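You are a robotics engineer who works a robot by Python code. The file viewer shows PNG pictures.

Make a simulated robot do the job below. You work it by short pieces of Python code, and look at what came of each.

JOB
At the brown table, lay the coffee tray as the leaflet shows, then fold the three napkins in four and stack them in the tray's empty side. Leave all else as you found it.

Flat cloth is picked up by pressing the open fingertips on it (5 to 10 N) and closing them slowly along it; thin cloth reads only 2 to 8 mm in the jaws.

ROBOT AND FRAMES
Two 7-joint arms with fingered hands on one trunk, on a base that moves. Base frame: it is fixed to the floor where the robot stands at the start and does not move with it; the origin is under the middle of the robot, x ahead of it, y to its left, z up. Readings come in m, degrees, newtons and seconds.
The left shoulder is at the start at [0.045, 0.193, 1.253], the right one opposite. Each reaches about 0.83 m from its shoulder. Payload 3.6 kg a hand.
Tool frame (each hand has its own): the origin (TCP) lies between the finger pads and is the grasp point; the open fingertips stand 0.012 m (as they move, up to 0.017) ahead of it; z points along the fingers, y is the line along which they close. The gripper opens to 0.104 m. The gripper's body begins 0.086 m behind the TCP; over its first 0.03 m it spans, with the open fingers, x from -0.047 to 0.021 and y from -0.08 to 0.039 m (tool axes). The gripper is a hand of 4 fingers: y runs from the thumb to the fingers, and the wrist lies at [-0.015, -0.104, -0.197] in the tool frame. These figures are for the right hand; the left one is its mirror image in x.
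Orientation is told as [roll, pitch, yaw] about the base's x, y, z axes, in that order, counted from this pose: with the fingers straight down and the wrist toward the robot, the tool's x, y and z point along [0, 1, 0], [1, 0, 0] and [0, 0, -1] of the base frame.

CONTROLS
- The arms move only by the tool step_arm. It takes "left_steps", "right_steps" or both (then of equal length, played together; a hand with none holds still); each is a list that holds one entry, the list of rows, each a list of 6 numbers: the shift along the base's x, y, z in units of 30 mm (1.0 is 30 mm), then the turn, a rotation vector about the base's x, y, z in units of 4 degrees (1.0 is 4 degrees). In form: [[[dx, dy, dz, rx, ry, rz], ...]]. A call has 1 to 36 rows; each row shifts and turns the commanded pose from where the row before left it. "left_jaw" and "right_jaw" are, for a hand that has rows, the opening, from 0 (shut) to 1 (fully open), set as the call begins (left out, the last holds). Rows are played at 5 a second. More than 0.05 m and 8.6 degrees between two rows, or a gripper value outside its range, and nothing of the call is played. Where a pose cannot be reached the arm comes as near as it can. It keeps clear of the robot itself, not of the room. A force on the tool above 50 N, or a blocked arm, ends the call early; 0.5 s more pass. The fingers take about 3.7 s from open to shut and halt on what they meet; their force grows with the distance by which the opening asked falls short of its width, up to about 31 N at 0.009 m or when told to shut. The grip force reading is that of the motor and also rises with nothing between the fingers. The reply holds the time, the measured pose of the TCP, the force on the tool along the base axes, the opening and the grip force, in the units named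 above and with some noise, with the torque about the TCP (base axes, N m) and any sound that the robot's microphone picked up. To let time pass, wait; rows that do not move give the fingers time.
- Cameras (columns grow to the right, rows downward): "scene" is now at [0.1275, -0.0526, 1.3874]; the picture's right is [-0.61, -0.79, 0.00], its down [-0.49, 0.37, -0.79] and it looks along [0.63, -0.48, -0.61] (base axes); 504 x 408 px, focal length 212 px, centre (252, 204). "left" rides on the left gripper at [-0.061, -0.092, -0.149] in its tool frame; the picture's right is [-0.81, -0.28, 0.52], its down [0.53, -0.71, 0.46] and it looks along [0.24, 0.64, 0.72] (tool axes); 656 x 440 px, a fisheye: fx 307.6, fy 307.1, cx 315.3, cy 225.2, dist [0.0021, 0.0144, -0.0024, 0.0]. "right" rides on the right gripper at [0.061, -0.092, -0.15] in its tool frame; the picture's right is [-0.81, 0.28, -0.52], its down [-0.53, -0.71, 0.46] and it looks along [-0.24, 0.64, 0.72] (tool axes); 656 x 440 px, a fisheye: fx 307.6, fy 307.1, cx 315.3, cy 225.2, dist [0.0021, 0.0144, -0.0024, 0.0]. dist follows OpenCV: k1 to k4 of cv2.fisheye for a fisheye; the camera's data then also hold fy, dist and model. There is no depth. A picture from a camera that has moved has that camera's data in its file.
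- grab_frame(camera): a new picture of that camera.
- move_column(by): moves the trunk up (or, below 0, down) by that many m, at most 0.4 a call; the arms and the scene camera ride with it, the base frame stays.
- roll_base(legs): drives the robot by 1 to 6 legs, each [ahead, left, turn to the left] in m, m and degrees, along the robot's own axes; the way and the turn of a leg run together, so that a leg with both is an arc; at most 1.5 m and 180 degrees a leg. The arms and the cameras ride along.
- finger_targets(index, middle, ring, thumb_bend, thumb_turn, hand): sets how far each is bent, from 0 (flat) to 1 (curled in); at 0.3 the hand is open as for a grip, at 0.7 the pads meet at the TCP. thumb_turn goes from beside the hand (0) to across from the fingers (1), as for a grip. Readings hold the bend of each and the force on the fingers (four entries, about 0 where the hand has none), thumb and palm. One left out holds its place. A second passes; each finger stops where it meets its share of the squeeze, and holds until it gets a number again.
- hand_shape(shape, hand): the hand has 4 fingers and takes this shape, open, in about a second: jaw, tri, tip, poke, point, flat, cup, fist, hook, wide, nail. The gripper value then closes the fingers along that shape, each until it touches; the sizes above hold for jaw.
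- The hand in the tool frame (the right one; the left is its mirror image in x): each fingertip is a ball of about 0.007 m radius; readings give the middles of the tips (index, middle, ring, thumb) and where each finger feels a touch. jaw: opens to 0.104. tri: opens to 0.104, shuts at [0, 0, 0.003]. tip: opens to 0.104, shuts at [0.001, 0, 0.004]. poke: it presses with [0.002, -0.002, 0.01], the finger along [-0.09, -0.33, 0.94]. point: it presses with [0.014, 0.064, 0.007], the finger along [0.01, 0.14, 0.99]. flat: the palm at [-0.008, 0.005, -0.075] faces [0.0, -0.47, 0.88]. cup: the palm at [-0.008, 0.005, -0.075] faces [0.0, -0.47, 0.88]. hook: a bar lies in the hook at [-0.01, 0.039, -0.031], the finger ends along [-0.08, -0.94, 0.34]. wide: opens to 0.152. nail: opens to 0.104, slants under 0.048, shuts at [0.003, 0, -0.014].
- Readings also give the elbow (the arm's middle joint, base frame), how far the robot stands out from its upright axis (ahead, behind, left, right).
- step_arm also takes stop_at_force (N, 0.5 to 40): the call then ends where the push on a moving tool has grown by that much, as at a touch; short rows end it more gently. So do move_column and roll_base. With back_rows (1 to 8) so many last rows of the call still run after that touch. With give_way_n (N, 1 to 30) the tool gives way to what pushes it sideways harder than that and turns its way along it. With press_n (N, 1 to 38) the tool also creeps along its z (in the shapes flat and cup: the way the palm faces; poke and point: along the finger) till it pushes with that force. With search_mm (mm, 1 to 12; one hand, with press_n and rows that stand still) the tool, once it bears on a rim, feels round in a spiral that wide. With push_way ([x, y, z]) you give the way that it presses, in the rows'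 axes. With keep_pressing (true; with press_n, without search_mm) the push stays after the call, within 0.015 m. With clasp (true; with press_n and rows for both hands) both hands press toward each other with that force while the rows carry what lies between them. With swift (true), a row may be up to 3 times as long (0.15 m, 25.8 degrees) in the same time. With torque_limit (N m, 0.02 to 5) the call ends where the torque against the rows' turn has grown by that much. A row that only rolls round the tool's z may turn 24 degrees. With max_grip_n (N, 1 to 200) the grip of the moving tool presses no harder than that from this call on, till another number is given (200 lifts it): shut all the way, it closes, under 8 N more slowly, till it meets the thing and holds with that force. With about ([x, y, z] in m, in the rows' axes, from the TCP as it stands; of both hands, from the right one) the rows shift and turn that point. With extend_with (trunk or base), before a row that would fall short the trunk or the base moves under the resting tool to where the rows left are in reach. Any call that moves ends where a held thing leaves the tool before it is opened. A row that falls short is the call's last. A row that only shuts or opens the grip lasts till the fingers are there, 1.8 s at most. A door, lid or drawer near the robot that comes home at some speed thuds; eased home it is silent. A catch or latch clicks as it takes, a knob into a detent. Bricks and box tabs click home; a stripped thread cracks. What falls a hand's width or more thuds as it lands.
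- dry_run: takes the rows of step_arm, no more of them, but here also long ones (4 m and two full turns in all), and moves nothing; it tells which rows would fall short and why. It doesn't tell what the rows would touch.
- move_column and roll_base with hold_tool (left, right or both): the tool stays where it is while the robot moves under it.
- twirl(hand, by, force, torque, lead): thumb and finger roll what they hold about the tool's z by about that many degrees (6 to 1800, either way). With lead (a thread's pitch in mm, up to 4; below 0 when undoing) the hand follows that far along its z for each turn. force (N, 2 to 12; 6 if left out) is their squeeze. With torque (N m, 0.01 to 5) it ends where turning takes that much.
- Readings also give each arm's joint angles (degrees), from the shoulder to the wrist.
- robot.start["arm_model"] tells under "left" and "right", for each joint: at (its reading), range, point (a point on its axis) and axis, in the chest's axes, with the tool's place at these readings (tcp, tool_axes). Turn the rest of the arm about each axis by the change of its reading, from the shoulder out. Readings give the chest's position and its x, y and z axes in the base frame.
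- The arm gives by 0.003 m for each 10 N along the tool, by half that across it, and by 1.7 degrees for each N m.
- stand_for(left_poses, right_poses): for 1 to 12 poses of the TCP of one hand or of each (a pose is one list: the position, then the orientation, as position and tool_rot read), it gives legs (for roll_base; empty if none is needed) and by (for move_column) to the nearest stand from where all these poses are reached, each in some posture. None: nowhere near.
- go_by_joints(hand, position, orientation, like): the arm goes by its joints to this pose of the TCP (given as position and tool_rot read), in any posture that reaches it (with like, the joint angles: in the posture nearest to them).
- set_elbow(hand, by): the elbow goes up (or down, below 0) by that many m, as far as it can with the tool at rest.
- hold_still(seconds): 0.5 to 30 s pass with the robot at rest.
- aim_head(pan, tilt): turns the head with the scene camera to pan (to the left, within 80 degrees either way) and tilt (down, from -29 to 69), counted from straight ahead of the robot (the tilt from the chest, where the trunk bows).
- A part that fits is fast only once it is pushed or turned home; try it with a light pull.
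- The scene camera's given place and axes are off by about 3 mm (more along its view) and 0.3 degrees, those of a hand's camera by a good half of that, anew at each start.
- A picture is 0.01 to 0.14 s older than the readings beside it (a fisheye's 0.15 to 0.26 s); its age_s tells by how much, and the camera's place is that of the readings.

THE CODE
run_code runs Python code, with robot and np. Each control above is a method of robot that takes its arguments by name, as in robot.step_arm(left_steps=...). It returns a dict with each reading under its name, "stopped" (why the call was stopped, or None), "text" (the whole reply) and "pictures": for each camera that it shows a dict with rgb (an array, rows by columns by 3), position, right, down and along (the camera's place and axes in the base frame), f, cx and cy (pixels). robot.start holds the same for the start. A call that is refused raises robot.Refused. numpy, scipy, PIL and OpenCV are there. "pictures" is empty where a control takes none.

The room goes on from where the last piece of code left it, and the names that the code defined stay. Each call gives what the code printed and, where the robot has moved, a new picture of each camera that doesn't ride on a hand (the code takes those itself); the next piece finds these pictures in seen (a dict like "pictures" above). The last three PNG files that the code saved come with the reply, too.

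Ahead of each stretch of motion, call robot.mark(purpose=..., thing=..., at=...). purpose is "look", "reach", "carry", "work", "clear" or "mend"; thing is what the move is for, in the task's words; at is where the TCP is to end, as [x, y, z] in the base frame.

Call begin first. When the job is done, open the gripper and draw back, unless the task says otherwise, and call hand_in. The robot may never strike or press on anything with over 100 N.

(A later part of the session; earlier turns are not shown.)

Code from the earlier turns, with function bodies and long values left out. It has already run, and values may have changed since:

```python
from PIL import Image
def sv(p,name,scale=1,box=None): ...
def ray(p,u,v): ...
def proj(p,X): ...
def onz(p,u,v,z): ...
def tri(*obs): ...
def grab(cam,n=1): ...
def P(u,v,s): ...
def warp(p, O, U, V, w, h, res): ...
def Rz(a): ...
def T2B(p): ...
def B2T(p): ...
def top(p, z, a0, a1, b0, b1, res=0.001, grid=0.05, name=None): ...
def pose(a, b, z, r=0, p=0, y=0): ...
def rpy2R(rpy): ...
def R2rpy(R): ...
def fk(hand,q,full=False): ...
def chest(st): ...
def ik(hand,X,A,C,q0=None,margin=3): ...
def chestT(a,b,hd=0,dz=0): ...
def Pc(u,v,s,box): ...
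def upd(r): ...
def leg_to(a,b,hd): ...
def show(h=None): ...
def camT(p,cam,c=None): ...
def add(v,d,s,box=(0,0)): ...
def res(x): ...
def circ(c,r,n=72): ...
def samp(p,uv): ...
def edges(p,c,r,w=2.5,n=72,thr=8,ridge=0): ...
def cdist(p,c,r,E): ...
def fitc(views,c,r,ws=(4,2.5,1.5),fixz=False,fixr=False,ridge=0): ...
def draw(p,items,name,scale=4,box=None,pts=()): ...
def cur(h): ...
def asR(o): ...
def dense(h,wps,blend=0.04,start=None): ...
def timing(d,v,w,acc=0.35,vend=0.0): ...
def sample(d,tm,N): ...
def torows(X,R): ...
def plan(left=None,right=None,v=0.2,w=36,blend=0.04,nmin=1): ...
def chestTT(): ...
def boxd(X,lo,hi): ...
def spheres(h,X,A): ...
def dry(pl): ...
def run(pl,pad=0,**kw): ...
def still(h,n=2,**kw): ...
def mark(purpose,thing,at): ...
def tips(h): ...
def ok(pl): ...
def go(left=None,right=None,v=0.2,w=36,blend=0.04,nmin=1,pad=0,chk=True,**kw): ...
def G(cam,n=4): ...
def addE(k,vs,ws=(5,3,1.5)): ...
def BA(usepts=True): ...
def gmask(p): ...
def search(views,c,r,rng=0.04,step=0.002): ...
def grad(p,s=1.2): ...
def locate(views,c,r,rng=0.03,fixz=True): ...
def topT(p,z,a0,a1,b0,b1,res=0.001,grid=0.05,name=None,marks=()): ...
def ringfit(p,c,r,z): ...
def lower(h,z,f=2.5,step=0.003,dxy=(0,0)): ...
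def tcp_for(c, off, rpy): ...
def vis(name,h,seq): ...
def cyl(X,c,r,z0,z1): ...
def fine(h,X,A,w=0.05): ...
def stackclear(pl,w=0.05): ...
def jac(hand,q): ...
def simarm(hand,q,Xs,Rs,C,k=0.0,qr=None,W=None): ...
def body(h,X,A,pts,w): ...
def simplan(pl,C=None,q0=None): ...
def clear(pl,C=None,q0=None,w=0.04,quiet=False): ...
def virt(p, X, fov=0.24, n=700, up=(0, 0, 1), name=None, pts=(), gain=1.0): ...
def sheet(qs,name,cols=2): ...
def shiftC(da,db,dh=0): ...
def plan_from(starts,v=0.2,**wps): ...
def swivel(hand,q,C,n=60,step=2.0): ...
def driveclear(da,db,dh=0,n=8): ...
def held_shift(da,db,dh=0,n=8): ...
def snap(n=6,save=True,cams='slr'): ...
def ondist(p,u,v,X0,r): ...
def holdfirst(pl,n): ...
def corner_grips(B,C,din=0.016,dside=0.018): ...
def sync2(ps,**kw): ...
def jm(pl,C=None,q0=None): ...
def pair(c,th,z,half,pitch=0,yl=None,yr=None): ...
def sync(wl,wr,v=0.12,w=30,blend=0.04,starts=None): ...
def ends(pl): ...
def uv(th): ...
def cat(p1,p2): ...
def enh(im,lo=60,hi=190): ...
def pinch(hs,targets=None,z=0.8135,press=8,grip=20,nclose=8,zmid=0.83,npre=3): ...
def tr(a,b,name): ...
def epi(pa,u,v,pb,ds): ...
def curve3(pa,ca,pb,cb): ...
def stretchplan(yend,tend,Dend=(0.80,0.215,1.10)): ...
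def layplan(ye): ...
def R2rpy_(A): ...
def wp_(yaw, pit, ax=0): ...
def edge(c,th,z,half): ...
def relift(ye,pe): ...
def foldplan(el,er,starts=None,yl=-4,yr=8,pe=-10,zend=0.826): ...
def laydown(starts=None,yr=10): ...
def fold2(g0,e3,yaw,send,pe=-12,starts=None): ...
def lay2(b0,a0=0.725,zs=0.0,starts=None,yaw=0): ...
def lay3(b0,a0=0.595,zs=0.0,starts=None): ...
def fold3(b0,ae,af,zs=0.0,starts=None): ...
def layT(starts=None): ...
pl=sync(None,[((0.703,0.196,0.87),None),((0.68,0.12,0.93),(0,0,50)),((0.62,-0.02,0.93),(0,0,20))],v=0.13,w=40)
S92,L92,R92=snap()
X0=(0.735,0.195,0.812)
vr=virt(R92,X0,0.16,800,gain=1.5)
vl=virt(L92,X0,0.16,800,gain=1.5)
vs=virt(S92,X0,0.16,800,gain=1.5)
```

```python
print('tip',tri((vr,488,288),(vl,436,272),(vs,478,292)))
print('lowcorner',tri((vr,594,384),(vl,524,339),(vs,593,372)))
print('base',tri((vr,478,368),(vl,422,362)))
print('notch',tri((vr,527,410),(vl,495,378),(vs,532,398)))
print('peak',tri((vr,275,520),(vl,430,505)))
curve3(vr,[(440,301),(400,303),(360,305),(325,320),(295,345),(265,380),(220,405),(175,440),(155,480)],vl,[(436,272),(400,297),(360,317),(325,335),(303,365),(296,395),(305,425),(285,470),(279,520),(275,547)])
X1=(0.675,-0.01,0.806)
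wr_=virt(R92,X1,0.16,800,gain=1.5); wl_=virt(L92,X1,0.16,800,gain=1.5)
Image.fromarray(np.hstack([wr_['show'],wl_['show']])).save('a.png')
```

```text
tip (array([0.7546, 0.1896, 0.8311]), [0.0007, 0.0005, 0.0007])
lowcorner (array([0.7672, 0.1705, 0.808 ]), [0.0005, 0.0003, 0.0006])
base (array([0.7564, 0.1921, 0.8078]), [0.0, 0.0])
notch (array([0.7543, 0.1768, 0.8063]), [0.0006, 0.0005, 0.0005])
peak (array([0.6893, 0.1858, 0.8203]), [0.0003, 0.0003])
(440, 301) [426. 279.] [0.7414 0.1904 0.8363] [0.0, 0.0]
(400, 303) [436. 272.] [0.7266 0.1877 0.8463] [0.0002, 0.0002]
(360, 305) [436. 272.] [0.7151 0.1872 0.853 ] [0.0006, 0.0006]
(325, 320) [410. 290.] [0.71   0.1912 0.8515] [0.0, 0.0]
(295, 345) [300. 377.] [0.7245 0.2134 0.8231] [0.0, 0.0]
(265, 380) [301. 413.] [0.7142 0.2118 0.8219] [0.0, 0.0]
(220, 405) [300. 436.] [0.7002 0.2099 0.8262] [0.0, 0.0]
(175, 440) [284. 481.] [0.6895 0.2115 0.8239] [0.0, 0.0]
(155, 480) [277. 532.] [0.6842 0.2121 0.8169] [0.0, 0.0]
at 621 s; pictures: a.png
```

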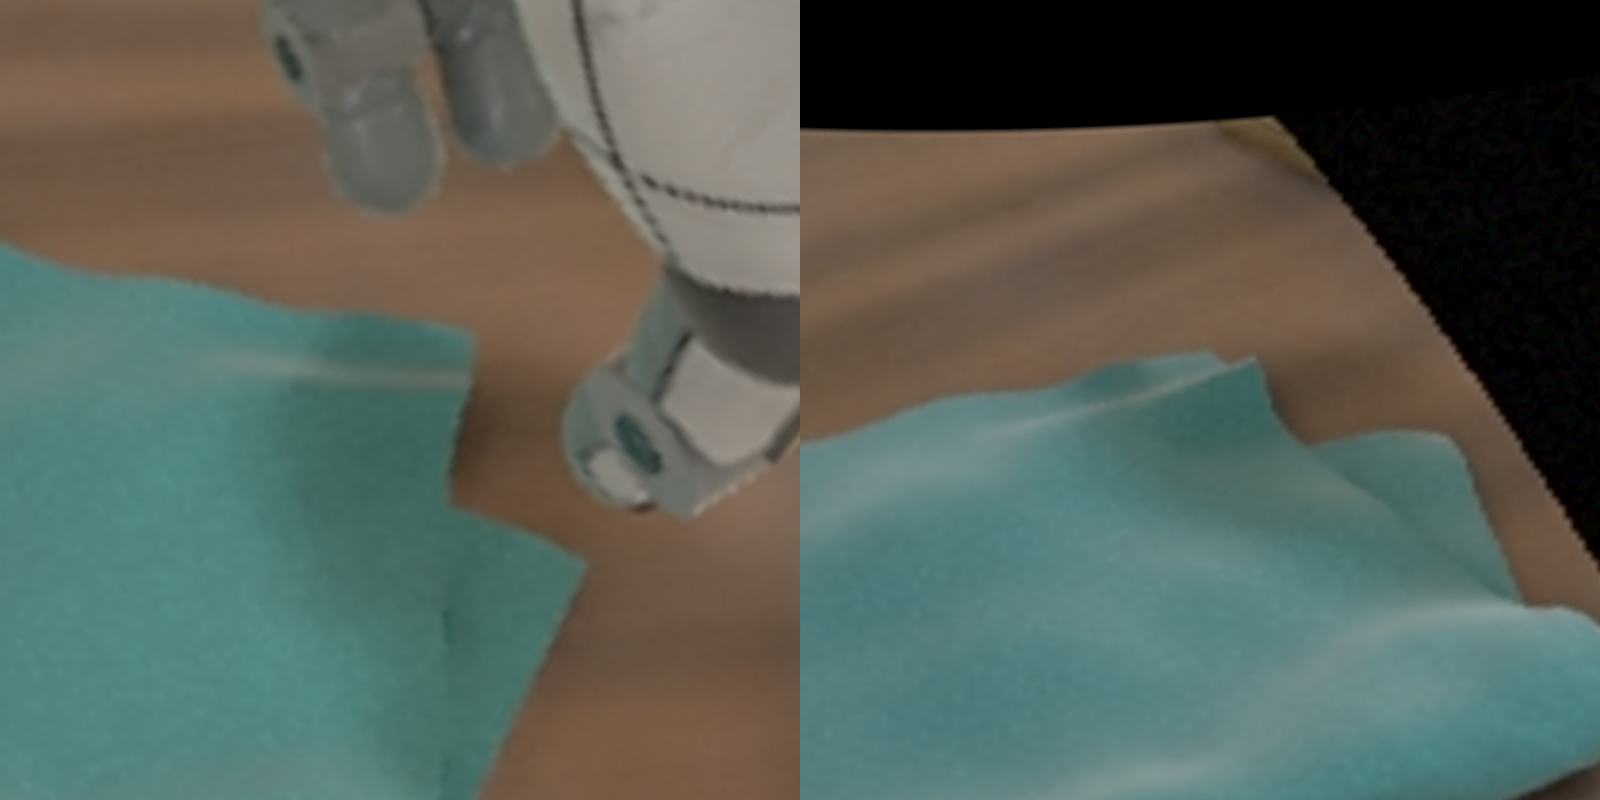

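```python
gL=np.array([0.744,0.196]); gR=np.array([0.683,-0.007])
pl=sync([((0.60,0.235,0.89),(0,0,16)),((0.73,0.198,0.885),(0,0,20)),((*gL,0.852),(0,0,20))],[((0.645,-0.016,0.915),(0,0,8)),((0.68,-0.008,0.885),(0,0,-6)),((*gR,0.852),(0,0,-8))],v=0.13,w=35)
w_,ap,q=clear(pl); print(w_,ap,ok(pl))
p2=sync([((*gL,0.817),None)],[((*gR,0.8135),None)],starts=ends(pl),v=0.06); print(clear(p2,q0=q)[:2])
th=-20; n,e=uv(th); c=np.array([0.725,0.07]); half=0.106
p3=sync2([(((*gL,0.86),(0,-5,15)),((*gR,0.86),(0,-5,-6))),pair(c+n*0.01,th,0.97,half,-30,2,3),pair(c+n*0.02,th,1.075,half,-45,0,5)],starts=ends(p2),v=0.12); w_,ap,q3=clear(p3,q0=q); print(w_,ap)
p4=sync2([pair(c+n*0.005,th,1.04,half,-40,0,10), pair(c-n*0.06,th,1.0,half,-26,-2,10), pair(c-n*0.145,th,0.905,half,-6,-5,10), pair(c-n*0.125,th,0.88,half,-2,-5,6), pair(c-n*0.07,th,0.855,half,0,-8,-3)],starts=ends(p3),v=0.11); print(clear(p4,q0=q3)[:2])
```

```text
left 12 rows; near: {} jmargin 5 (j4 row 3) end el [0.37 0.2  0.96] q [ 25.  14.  -3. 109.  -1. -81.  25.]
right 12 rows; near: {} jmargin 15 (j6 row 9) end el [ 0.53 -0.29  1.04] q [ 65.  13. -83. 103.  11. -96.  90.]
arms apart 0.019 (8, 'hand', 'hand')
0.059 0.018923920161760446 True
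left 5 rows; near: {} jmargin 34 (j6 row 0) end el [0.36 0.2  0.95] q [ 24.  13.  -4. 104.  -2. -74.  26.]
right 5 rows; near: {} jmargin 19 (j6 row 0) end el [ 0.52 -0.29  1.03] q [ 63.  12. -85.  97.   8. -91.  91.]
arms apart 0.024 (0, 'fore', 'hand')
(0.046, np.float64(0.0244102748381765))
left 13 rows; near: {} jmargin 10 (j4 row 13) end el [0.35 0.25 0.97] q [ 21.  21.  -1. 134.   4. -54.  19.]
right 13 rows; near: {} jmargin 9 (j6 row 13) end el [ 0.57 -0.35  1.12] q [  82.   23.  -93.  134.  -21. -106.   84.]
arms apart 0.026 (0, 'fore', 'hand')
0.046 0.025935213692681872
left 17 rows; near: {'lwall': (-0.001, 12, 'fore')} jmargin 5 (j4 row 7) end el [0.32 0.3  0.99] q [ 17.  34.  -6. 117.  28. -70.  12.]
right 17 rows; near: {} jmargin 4 (j6 row 9) end el [ 0.52 -0.3   1.03] q [  61.   15.  -86.  114.    6. -101.   90.]
arms apart 0.043 (17, 'hand', 'hand')
(-0.001, np.float64(0.043224745096209743))
at 621 s; pictures: scene
```

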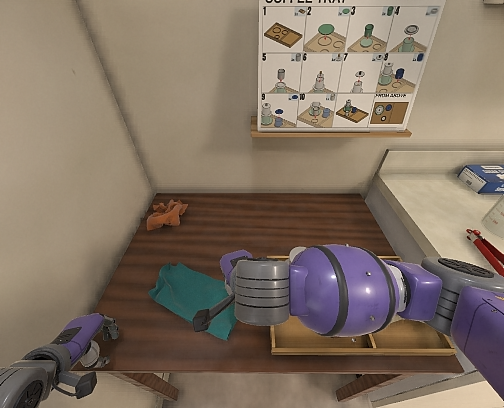

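```python
def laydown(c,th,half,yl=0,yr=0):
    n,e=uv(th); c=np.array(c)
    return [pair(c+n*0.005,th,1.04,half,-40,0+yl,10+yr), pair(c-n*0.06,th,1.0,half,-26,-2+yl,10+yr), pair(c-n*0.145,th,0.905,half,-6,-5+yl,10+yr), pair(c-n*0.125,th,0.88,half,-2,-5+yl,6+yr), pair(c-n*0.07,th,0.855,half,0,-8+yl,-3+yr)]
for c_,th_,yl in [((0.75,0.06),-20,5),((0.76,0.06),-20,8),((0.77,0.07),-20,8),((0.76,0.06),-15,8),((0.78,0.06),-20,5)]:
    n,e=uv(th_); c=np.array(c_)
    p3=sync2([(((*gL,0.86),(0,-5,15)),((*gR,0.86),(0,-5,-6))),pair(c+n*0.0,th_,0.97,half,-30,4,3),pair(c+n*0.02,th_,1.075,half,-45,5,5)],starts=ends(p2),v=0.12); w3,ap3,q3=clear(p3,q0=q,quiet=True)
    fin=pair(c+n*0.0,th_,0.823,half,8,-10+yl,-10)
    p4=sync2(laydown(c,th_,half,yl)+[fin],starts=ends(p3),v=0.11); print(c_,th_,yl,w3,ap3); clear(p4,q0=q3)
```

```text
(0.75, 0.06) -20 5 0.046 0.025935213692681872
left 21 rows; near: {'lwall': (0.032, 12, 'fore')} jmargin 8 (j4 row 7) end el [0.43 0.24 0.99] q [ 39.  21. -14.  90.  21. -76.   9.]
right 21 rows; near: {'tray': (0.014, 21, 'fing')} jmargin 9 (j6 row 11) end el [ 0.53 -0.31  1.05] q [ 66.  16. -78.  94.  20. -88.  84.]
arms apart 0.028 (21, 'hand', 'hand')
(0.76, 0.06) -20 8 0.046 0.025935213692681872
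left 21 rows; near: {} jmargin 9 (j4 row 8) end el [0.44 0.22 0.99] q [ 40.  18. -12.  88.  17. -76.   9.]
right 21 rows; near: {'tray': (0.014, 21, 'fing')} jmargin 10 (j6 row 11) end el [ 0.54 -0.31  1.05] q [ 67.  16. -78.  92.  21. -86.  83.]
arms apart 0.027 (21, 'hand', 'hand')
(0.77, 0.07) -20 8 0.046 0.025935213692681872
left 21 rows; near: {} jmargin 11 (j4 row 8) end el [0.45 0.23 0.99] q [ 42.  19. -12.  85.  18. -75.   8.]
right 21 rows; near: {'tray': (0.023, 21, 'fing')} jmargin 11 (j6 row 11) end el [ 0.54 -0.3   1.05] q [ 68.  13. -78.  89.  21. -85.  83.]
arms apart 0.027 (21, 'hand', 'hand')
(0.76, 0.06) -15 8 0.046 0.025935213692681872
left 21 rows; near: {} jmargin 7 (j4 row 8) end el [0.43 0.23 0.98] q [ 38.  18. -12.  90.  17. -77.   9.]
right 21 rows; near: {'tray': (0.012, 21, 'fing')} jmargin 11 (j4 row 6) end el [ 0.54 -0.31  1.06] q [ 68.  16. -79.  91.  22. -85.  83.]
arms apart 0.021 (21, 'hand', 'hand')
(0.78, 0.06) -20 5 0.046 0.025935213692681872
left 21 rows; near: {} jmargin 13 (j4 row 8) end el [0.46 0.23 1.  ] q [ 44.  19. -15.  82.  21. -73.   7.]
right 21 rows; near: {'tray': (0.017, 21, 'fing')} jmargin 13 (j6 row 11) end el [ 0.55 -0.3   1.06] q [ 69.  14. -78.  88.  23. -84.  82.]
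arms apart 0.028 (21, 'hand', 'hand')
at 621 s; pictures: none, as the robot has not moved
```

```python
mark('mend','teal napkin',(*gL,0.817))
run(pl,left_jaw=0.28,right_jaw=0.28); show(None)
S93,L93,R93=snap(save=False)
vl=virt(L93,(*gL,0.815),0.14,700,gain=1.4,pts=[(*t[:2],0.812) for t in tips('left')[[0,1,3]]]); vr=virt(R93,(*gR,0.81),0.14,700,gain=1.4,pts=[(*t[:2],0.805) for t in tips('right')[[0,1,3]]])
Image.fromarray(np.hstack([vl['show'],vr['show']])).save('a.png')
print(tips('left').round(3),tips('right').round(3))
```

```text
["left joints allow a turn about the tool's z of: [210.0, -20.0]", "right joints allow a turn about the tool's z of: [50.0, -240.0]"]
left T [0.7437 0.1958 0.8519] [ 0.1 -0.1 19.8] w 0.0278 gf 0.1 F [-0.1 -0.2  0. ] ff [0.0, 0.1, 0.0, 0.0, 0.0, 0.1] el [0.367 0.203 0.956] q [25.4, 13.4, -2.8, 109.1, -1.3, -80.8, 25.0]
right T [ 0.6833 -0.007   0.8512] [ 0.  -0.2 -7.8] w 0.0287 gf 0.1 F [ 0.1 -0.1 -0.1] ff [0.1, 0.1, 0.1, 0.0, 0.0, 0.0] el [ 0.534 -0.294  1.044] q [65.6, 12.7, -83.4, 102.7, 10.6, -95.9, 90.0]
base [ 0.2629 -0.0615] -0.3 chest [ 0.286  -0.0612  1.2611] t 623.7 stop None
[[0.768 0.195 0.848]
 [0.761 0.212 0.849]
 [0.729 0.217 0.908]
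 [0.722 0.188 0.849]] [[ 0.706 -0.002  0.847]
 [ 0.704 -0.019  0.847]
 [ 0.672 -0.031  0.906]
 [ 0.661 -0.004  0.847]]
at 624 s; pictures: scene, a.png
```

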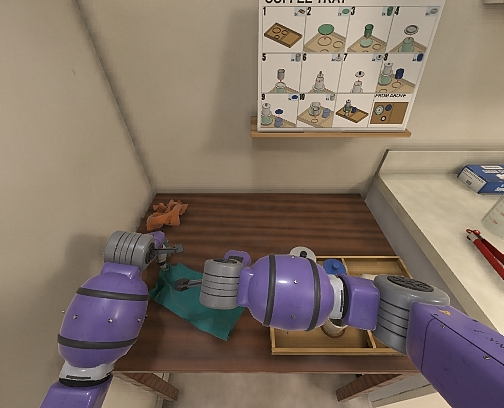

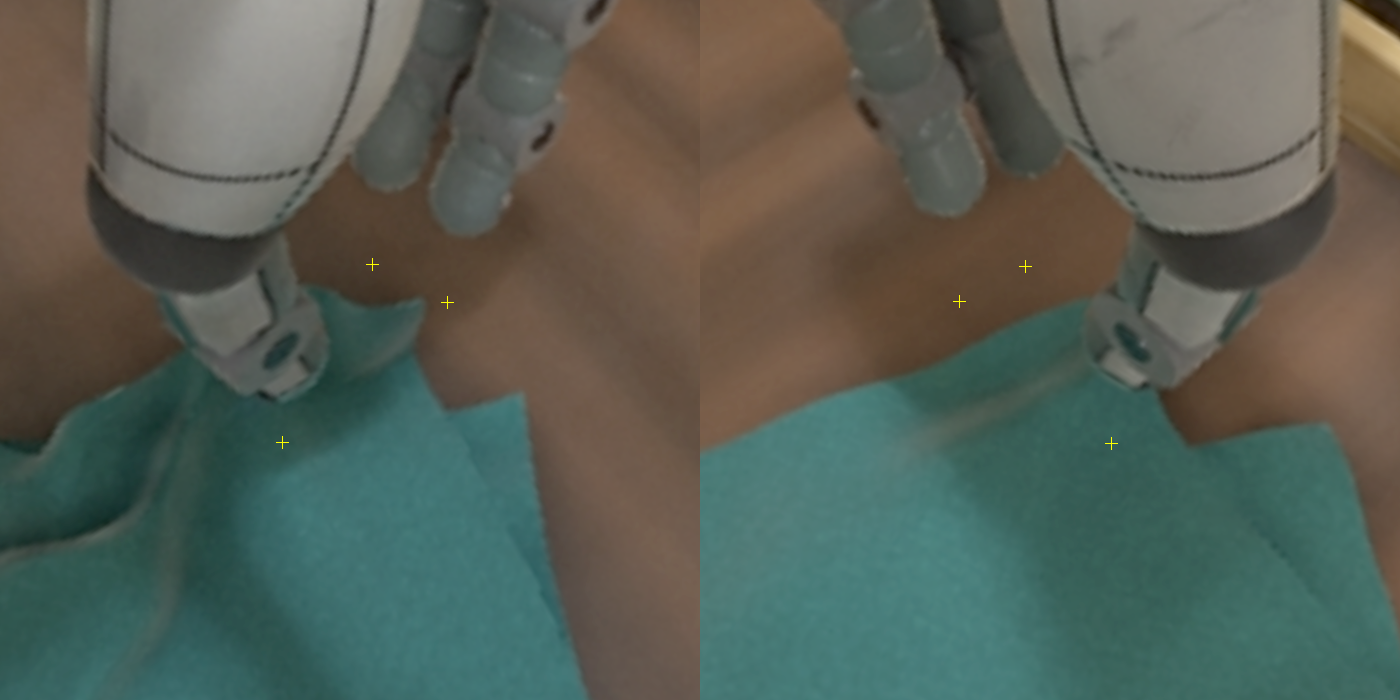

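```python
run(sync([((*gL,0.817),None)],[((*gR,0.8135),None)],v=0.06))
still('left',5,left_jaw=0,max_grip_n=16); show('left')
still('right',2,press_n=6.5)
still('right',7,press_n=6.5,right_jaw=0,max_grip_n=16); show('right')
S94,L94,R94=snap(save=False)
vl=virt(L94,(*gL,0.815),0.14,700,gain=1.4); vr=virt(R94,(*gR,0.81),0.14,700,gain=1.4)
Image.fromarray(np.hstack([vl['show'],vr['show']])).save('a.png')
vl=virt(R94,(*gL,0.815),0.14,700,gain=1.4); vr=virt(L94,(*gR,0.81),0.14,700,gain=1.4)
Image.fromarray(np.hstack([vl['show'],vr['show']])).save('b.png')
```

```text
["left joints allow a turn about the tool's z of: [200.0, -20.0]", "right joints allow a turn about the tool's z of: [50.0, -80.0]"]
['left_mean force: [0.22, -0.18, 0.78]', 'right_mean force: [0.24, -0.06, 0.02]', "left joints allow a turn about the tool's z of: [200.0, -20.0]"] None
left T [0.7441 0.1963 0.8173] [ 0.  -0.1 19.8] w 0.0 gf 16.1 F [ 0.2 -0.   1.3] ff [0.0, 0.0, 0.1, 0.0, 0.1, 0.0] el [0.358 0.199 0.953] q [23.6, 12.7, -3.2, 104.2, -2.4, -74.2, 25.8]
base [ 0.2629 -0.0615] -0.3 chest [ 0.2861 -0.0612  1.261 ] t 628.0 stop None
['left_mean force: [0.12, -0.23, 1.13]', 'right_mean force: [-0.14, -0.05, 3.91]', "right joints allow a turn about the tool's z of: [50.0, -80.0]"] None
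['left_mean force: [0.04, -0.21, 1.03]', 'right_mean force: [-0.45, 0.36, 5.98]', "right joints allow a turn about the tool's z of: [50.0, -80.0]"] None
right T [ 0.6829 -0.0064  0.8131] [ 0.2 -0.2 -7.7] w 0.0 gf 15.8 F [-0.6  0.3  6.2] ff [0.1, 0.0, 0.0, 0.0, 0.1, 0.1] el [ 0.522 -0.291  1.031] q [62.4, 12.2, -84.8, 97.3, 7.1, -90.3, 90.7]
base [ 0.2629 -0.0615] -0.3 chest [ 0.2857 -0.0611  1.2611] t 631.8 stop None
at 632 s; pictures: scene, a.png, b.png
```

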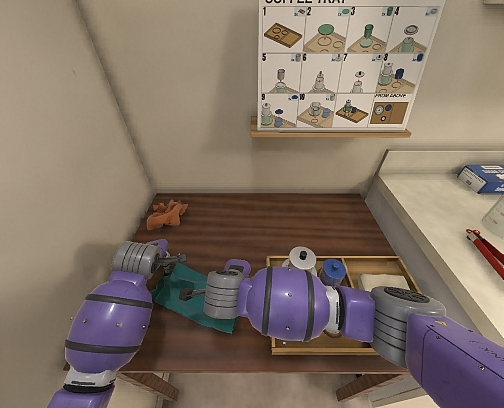

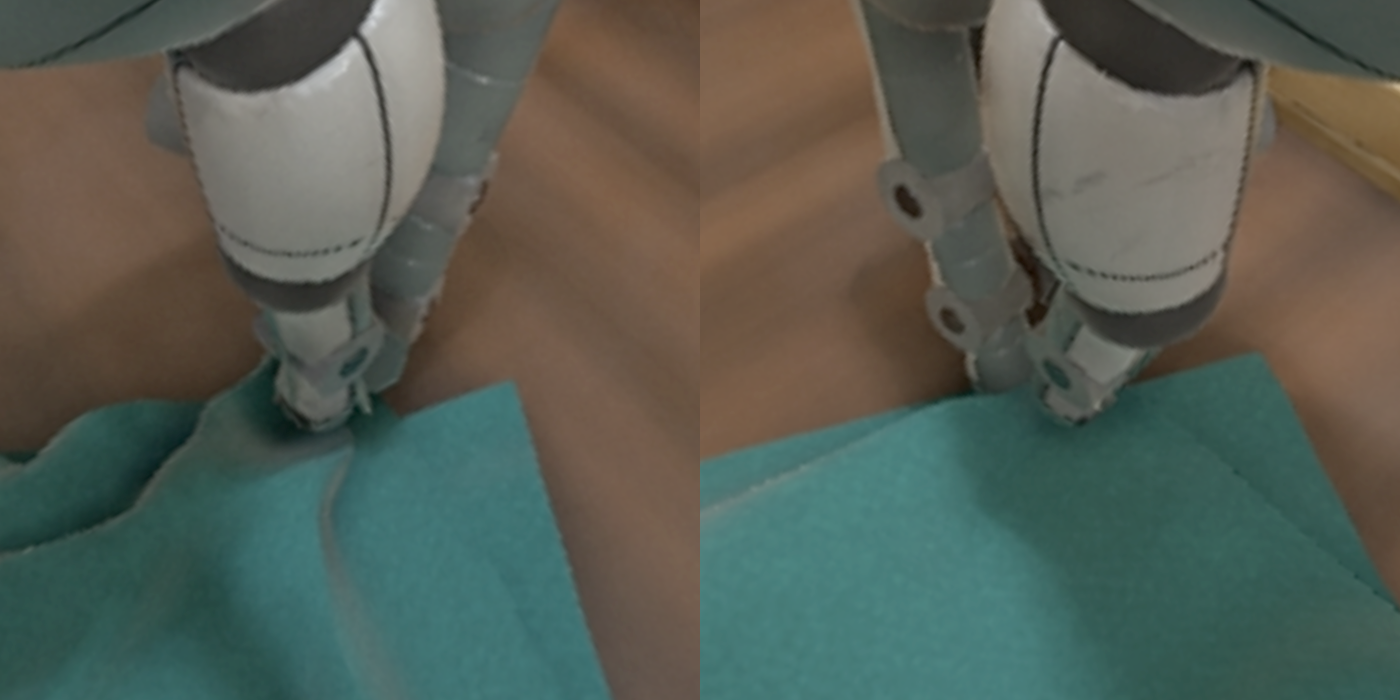

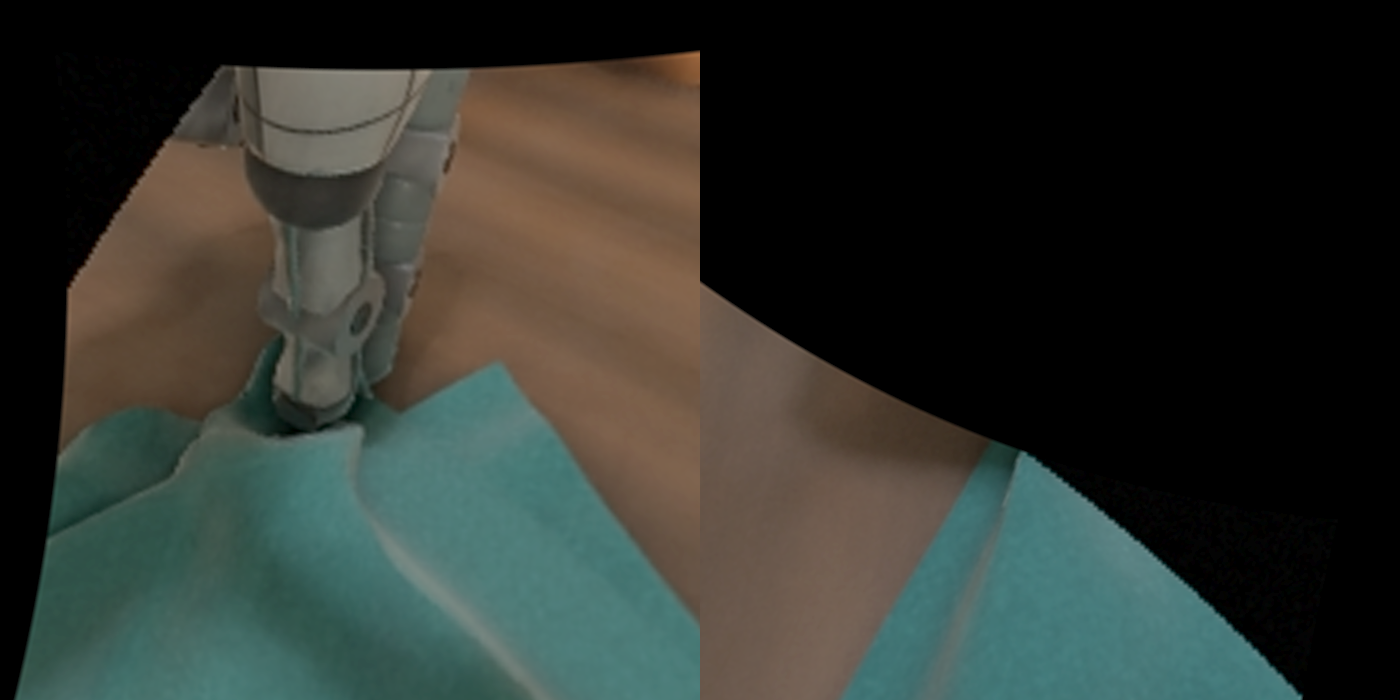

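```python
th=-20; n,e=uv(th); c=np.array([0.765,0.065]); half=0.106
mark('work','teal napkin',pair(c+n*0.02,th,1.075,half,-45,5,5)[1][0])
run(sync2([(((*gL,0.865),(0,-5,15)),((*gR,0.865),(0,-5,-6)))],v=0.08)); show(None)
S95,L95,R95=snap(cams='lr')
```

```text
["left joints allow a turn about the tool's z of: [220.0, -20.0]", "right joints allow a turn about the tool's z of: [30.0, -90.0]"]
left T [0.7443 0.1954 0.8647] [ 0.  -4.7 15.4] w 0.0 gf 16.0 F [-0.1  0.3 -0.3] ff [0.1, 0.0, 0.1, 0.0, 0.0, 0.0] el [0.354 0.212 0.956] q [22.8, 15.2, -2.7, 112.8, 0.6, -76.6, 22.6]
right T [ 0.6831 -0.0073  0.8619] [-0.1 -4.8 -6. ] w 0.0 gf 15.7 F [ 0.3 -0.1 -0.3] ff [0.0, 0.0, 0.1, 0.0, 0.0, 0.0] el [ 0.53  -0.297  1.04 ] q [64.6, 13.3, -84.0, 105.7, 5.0, -97.1, 88.9]
base [ 0.2629 -0.0615] -0.3 chest [ 0.2862 -0.0612  1.261 ] t 633.3 stop None
at 634 s; pictures: scene, l.png, r.png
```

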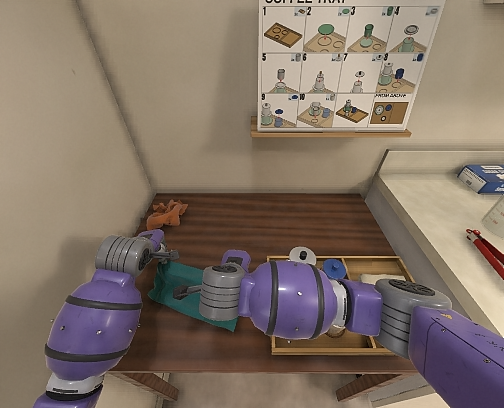

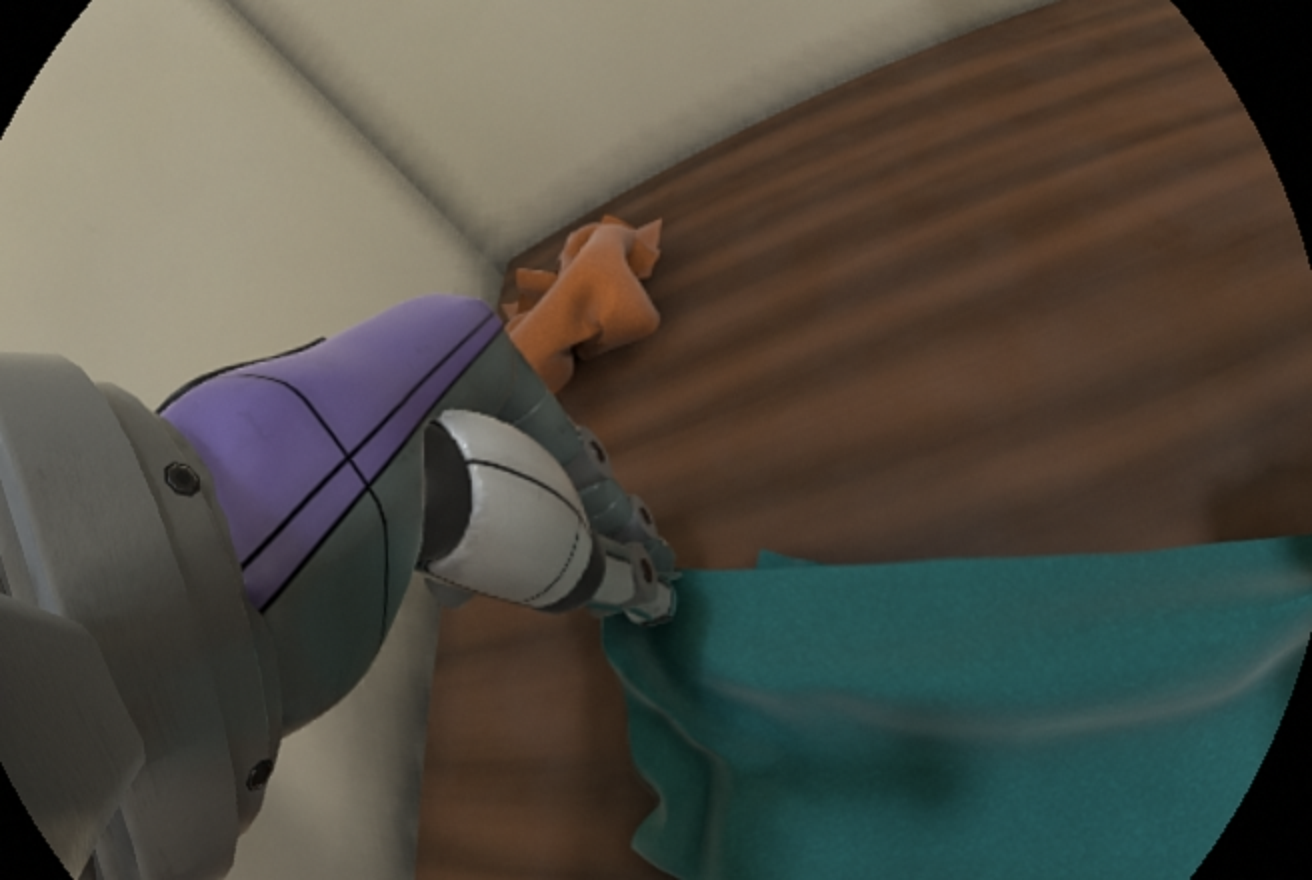

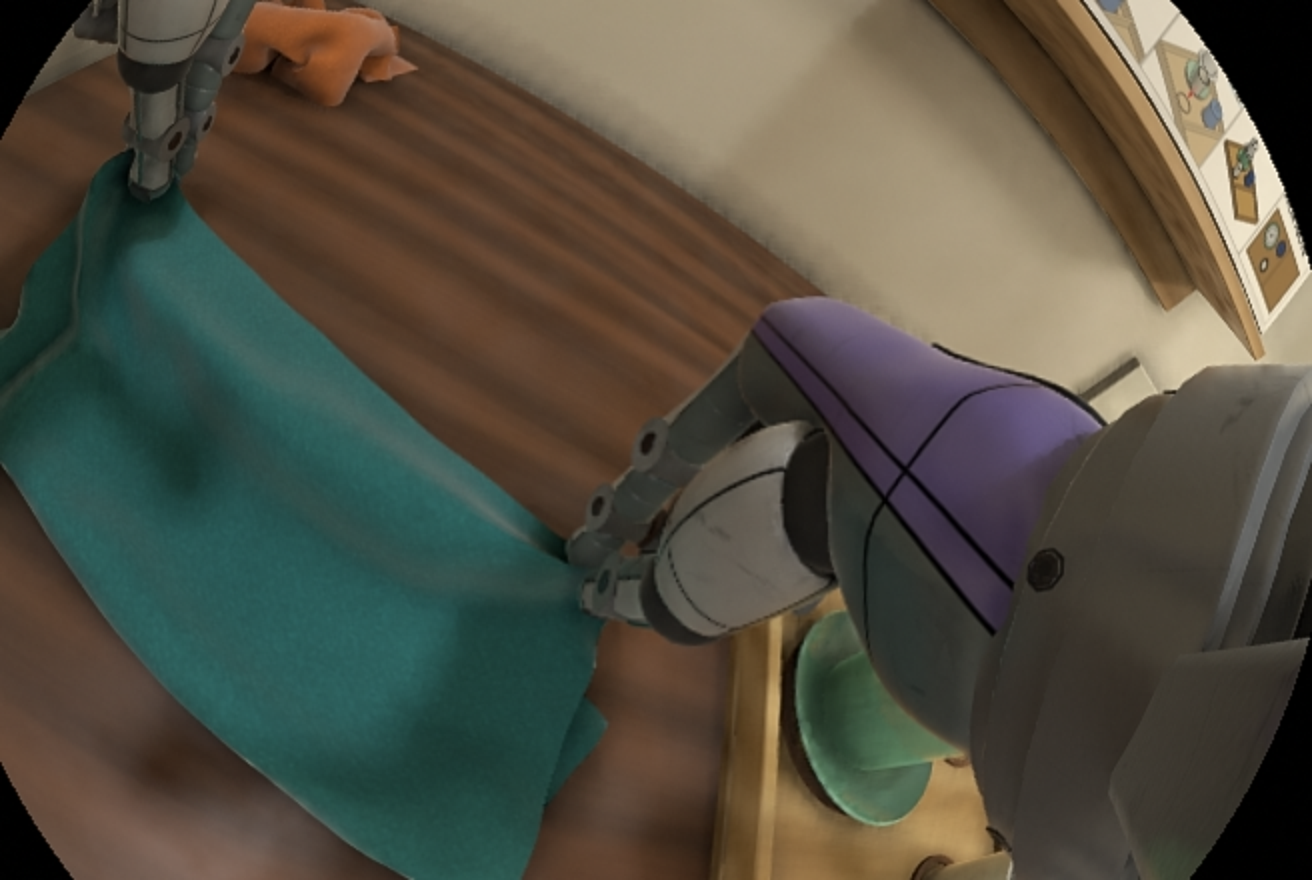

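```python
Cl=onz(L95,762/2,549/2,0.806); Cr=onz(R95,607/2,724/2,0.805); print(Cl,Cr,np.linalg.norm(Cl-Cr))
print(onz(R95,586/2,698/2,0.805),onz(R95,548/2,800/2,0.805))
print(onz(R94,*proj(R94,onz(virt(R94,(*gR,0.81),0.14,700),560,353,0.805)),0.805))
Cl=np.array([0.767,0.171]); Cr=Cr[:2]
e=(Cl-Cr)/np.linalg.norm(Cl-Cr); n=np.array([e[1],-e[0]]); th=np.degrees(np.arctan2(n[1],n[0])); c=(Cl+Cr)/2; print(th,c)
for yl,dd in [(10,0.13),(14,0.13),(10,0.12),(18,0.13)]:
    P=[pair(c-n*0.045,th,0.93,half,-20,yl+2,3),pair(c-n*0.085,th,0.955,half,-20,yl,8),pair(c-n*dd,th,0.91,half,-6,yl,10), pair(c-n*(dd-0.012),th,0.88,half,-2,yl-2,6), pair(c-n*0.07,th,0.855,half,0,yl-6,-3)]
    p4=sync2(P,v=0.10); print(yl,dd); clear(p4)
```

```text
[0.7704 0.1732 0.806 ] [ 0.6537 -0.0439  0.805 ] 0.2464611929159669
[ 0.6609 -0.0333  0.805 ] [ 0.6196 -0.0265  0.805 ]
[ 0.6565 -0.0414  0.805 ]
-27.796360324601256 [0.7104 0.0636]
10 0.13
left 16 rows; near: {} jmargin 6 (j4 row 9) end el [0.32 0.25 0.97] q [ 17.  23.  -3. 118.  14. -77.  17.]
right 16 rows; near: {} jmargin 1 (j6 row 9) end el [ 0.5  -0.29  1.02] q [  58.   13.  -87.  115.    3. -105.   90.]
arms apart 0.027 (0, 'hand', 'hand')
14 0.13
left 16 rows; near: {} jmargin 6 (j4 row 9) end el [0.32 0.24 0.96] q [ 17.  20.  -2. 119.  10. -79.  19.]
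right 16 rows; near: {} jmargin 1 (j6 row 9) end el [ 0.5  -0.29  1.02] q [  58.   13.  -87.  115.    3. -105.   90.]
arms apart 0.027 (0, 'hand', 'hand')
10 0.12
left 16 rows; near: {} jmargin 6 (j4 row 9) end el [0.32 0.25 0.97] q [ 17.  23.  -3. 118.  14. -77.  17.]
right 16 rows; near: {} jmargin 1 (j6 row 9) end el [ 0.5  -0.29  1.02] q [  58.   13.  -87.  115.    3. -105.   90.]
arms apart 0.027 (0, 'hand', 'hand')
18 0.13
left 16 rows; near: {} jmargin 5 (j4 row 9) end el [0.32 0.23 0.96] q [ 17.  18.  -2. 119.   6. -80.  21.]
right 16 rows; near: {} jmargin 1 (j6 row 9) end el [ 0.5  -0.29  1.02] q [  58.   13.  -87.  115.    3. -105.   90.]
arms apart 0.021 (5, 'fore', 'hand')
at 634 s; pictures: none, as the robot has not moved
```

```python
yl=12
P=[pair(c-n*0.045,th,0.93,half,-20,yl+2,3),pair(c-n*0.085,th,0.955,half,-24,yl,8),pair(c-n*0.118,th,0.91,half,-14,yl,10), pair(c-n*0.106,th,0.88,half,-8,yl-2,6), pair(c-n*0.07,th,0.855,half,-2,yl-6,-3)]
p4=sync2(P,v=0.09); print(clear(p4)[:2],ok(p4))
mark('work','teal napkin',P[-1][1][0])
run(p4); show(None)
S96,L96,R96=snap(cams='lr')
```

```text
left 17 rows; near: {} jmargin 6 (j4 row 10) end el [0.31 0.25 0.96] q [ 15.  23.  -3. 119.  11. -75.  20.]
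right 17 rows; near: {} jmargin 1 (j6 row 9) end el [ 0.51 -0.29  1.02] q [  59.   13.  -89.  116.    1. -105.   91.]
arms apart 0.027 (0, 'hand', 'hand')
(0.064, np.float64(0.02677533506431463)) True
["left joints allow a turn about the tool's z of: [220.0, -30.0]", "right joints allow a turn about the tool's z of: [40.0, -230.0]"]
left T [0.6979 0.1903 0.855 ] [ 0.2 -2.   5.8] w 0.0 gf 16.4 F [ 0.1 -0.3  0.5] ff [0.0, 0.1, 0.0, 0.1, 0.0, 0.0] el [0.314 0.25  0.964] q [15.3, 22.5, -2.9, 119.4, 11.1, -75.4, 19.0]
right T [0.5989 0.0017 0.8544] [-0.1 -2.3 -3.3] w 0.0 gf 16.1 F [ 0.4  0.1 -0.1] ff [0.1, 0.1, 0.1, 0.0, 0.0, 0.1] el [ 0.474 -0.29   0.993] q [51.2, 12.1, -81.7, 115.7, -5.8, -104.9, 83.2]
base [ 0.2629 -0.0614] -0.3 chest [ 0.2863 -0.0611  1.2605] t 638.0 stop None
at 638 s; pictures: scene, l.png, r.png
```

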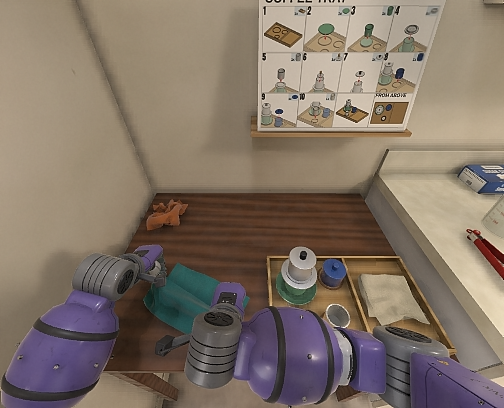

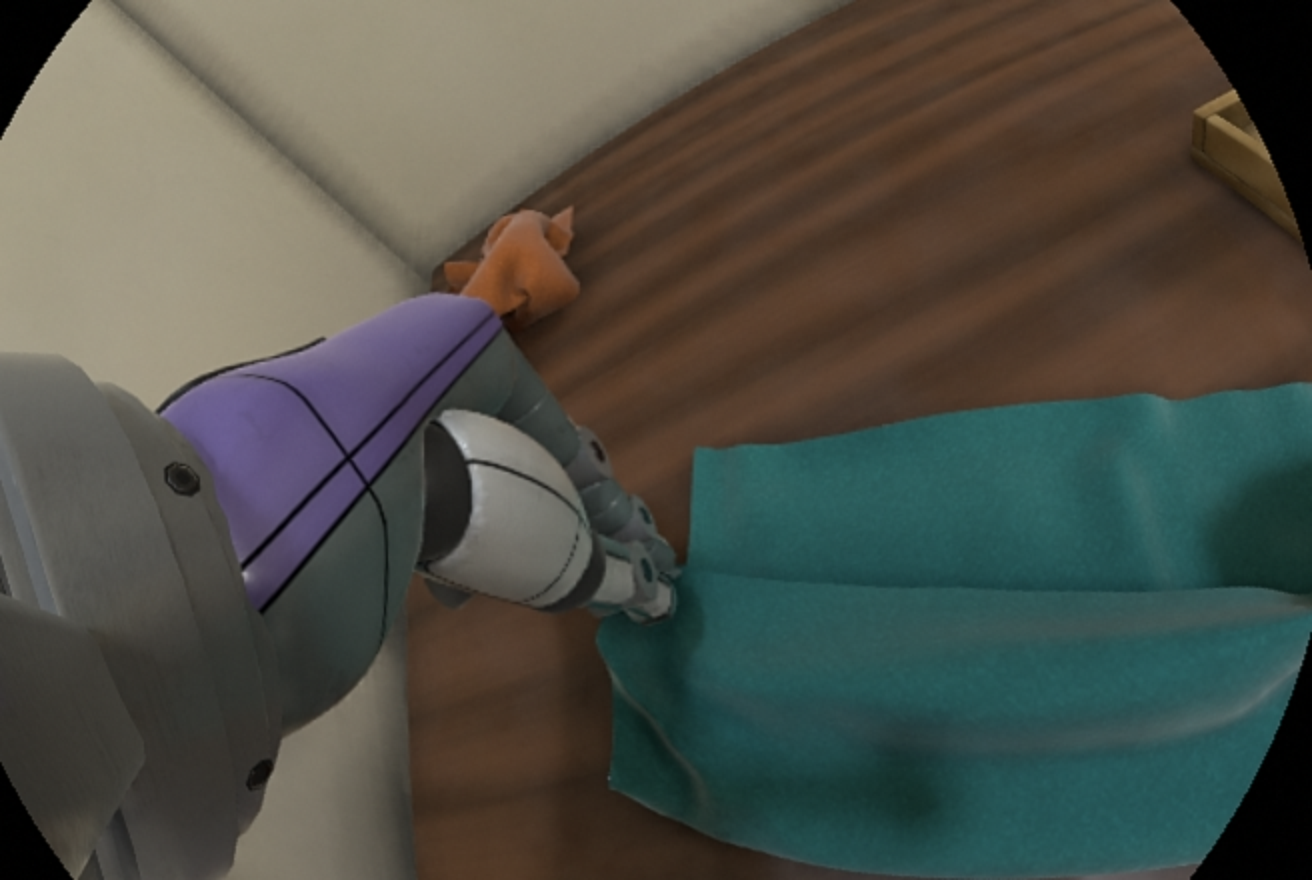

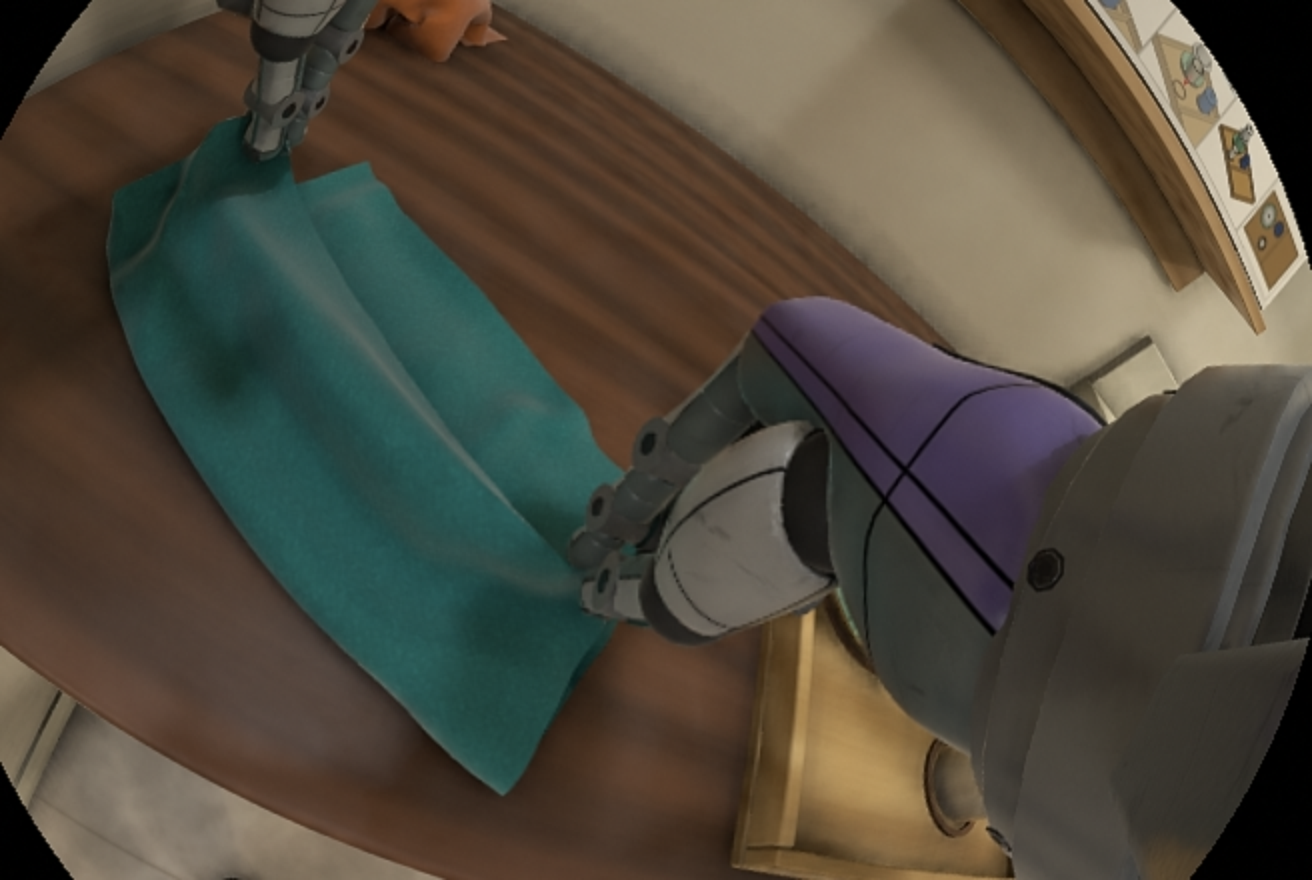

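```python
Cl2=tri((L96,694/2,447/2),(R96,368/2,163/2)); print(Cl2)
for uvp in [(500,310),(583,408),(620,468)]: print(onz(R96,uvp[0]/2,uvp[1]/2,0.805))
Cl=Cl2[0][:2]; fl=Cl-n*0.013-e*0.017; fr=Cr-n*0.016+e*0.015; print(fl,fr,np.linalg.norm(fl-fr))
P=[(((*(fl-n*0.02),0.84),(0,4,0)),((*(fr-n*0.02),0.84),(0,4,-10))),(((*fl,0.824),(0,8,-3)),((*fr,0.823),(0,8,-14)))]
p5=sync2(P,v=0.07); print(clear(p5)[:2],ok(p5))
mark('work','teal napkin',P[-1][1][0])
run(p5); show(None)
S97,L97,R97=snap(cams='lr')
```

```text
(array([0.7706, 0.1751, 0.8044]), [0.0003, 0.0003])
[0.7236 0.0705 0.805 ]
[0.6966 0.0154 0.805 ]
[ 0.6767 -0.0101  0.805 ]
[0.7512 0.1661] [ 0.6466 -0.0232] 0.21626360478076376
left 7 rows; near: {} jmargin 25 (j4 row 0) end el [0.4  0.24 0.98] q [ 32.  21. -11.  99.  19. -78.  10.]
right 7 rows; near: {'tray': (0.026, 7, 'fing')} jmargin 10 (j6 row 0) end el [ 0.48 -0.29  1.  ] q [  51.   12.  -71.  104.    6. -100.   83.]
arms apart 0.04 (7, 'hand', 'hand')
(0.026, np.float64(0.03990435238102889)) True
["left joints allow a turn about the tool's z of: [110.0, -40.0]", "right joints allow a turn about the tool's z of: [60.0, -240.0]"]
left T [0.751  0.1661 0.8238] [ 0.   7.8 -3.1] w 0.0 gf 16.4 F [-0.1 -0.2 -0.3] ff [0.0, 0.0, 0.1, 0.0, 0.1, 0.1] el [0.398 0.24  0.975] q [31.8, 21.3, -10.6, 99.0, 18.8, -78.3, 10.2]
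right T [ 0.6466 -0.0228  0.8236] [  0.    8.1 -13.7] w 0.0 gf 15.4 F [0.4 0.1 1.2] ff [0.1, 0.0, 0.1, 0.0, 0.1, 0.0] el [ 0.478 -0.291  0.995] q [50.8, 12.0, -69.8, 103.9, 5.2, -100.1, 82.5]
base [ 0.2629 -0.0615] -0.3 chest [ 0.2863 -0.0611  1.2605] t 639.8 stop None
at 640 s; pictures: scene, l.png, r.png
```

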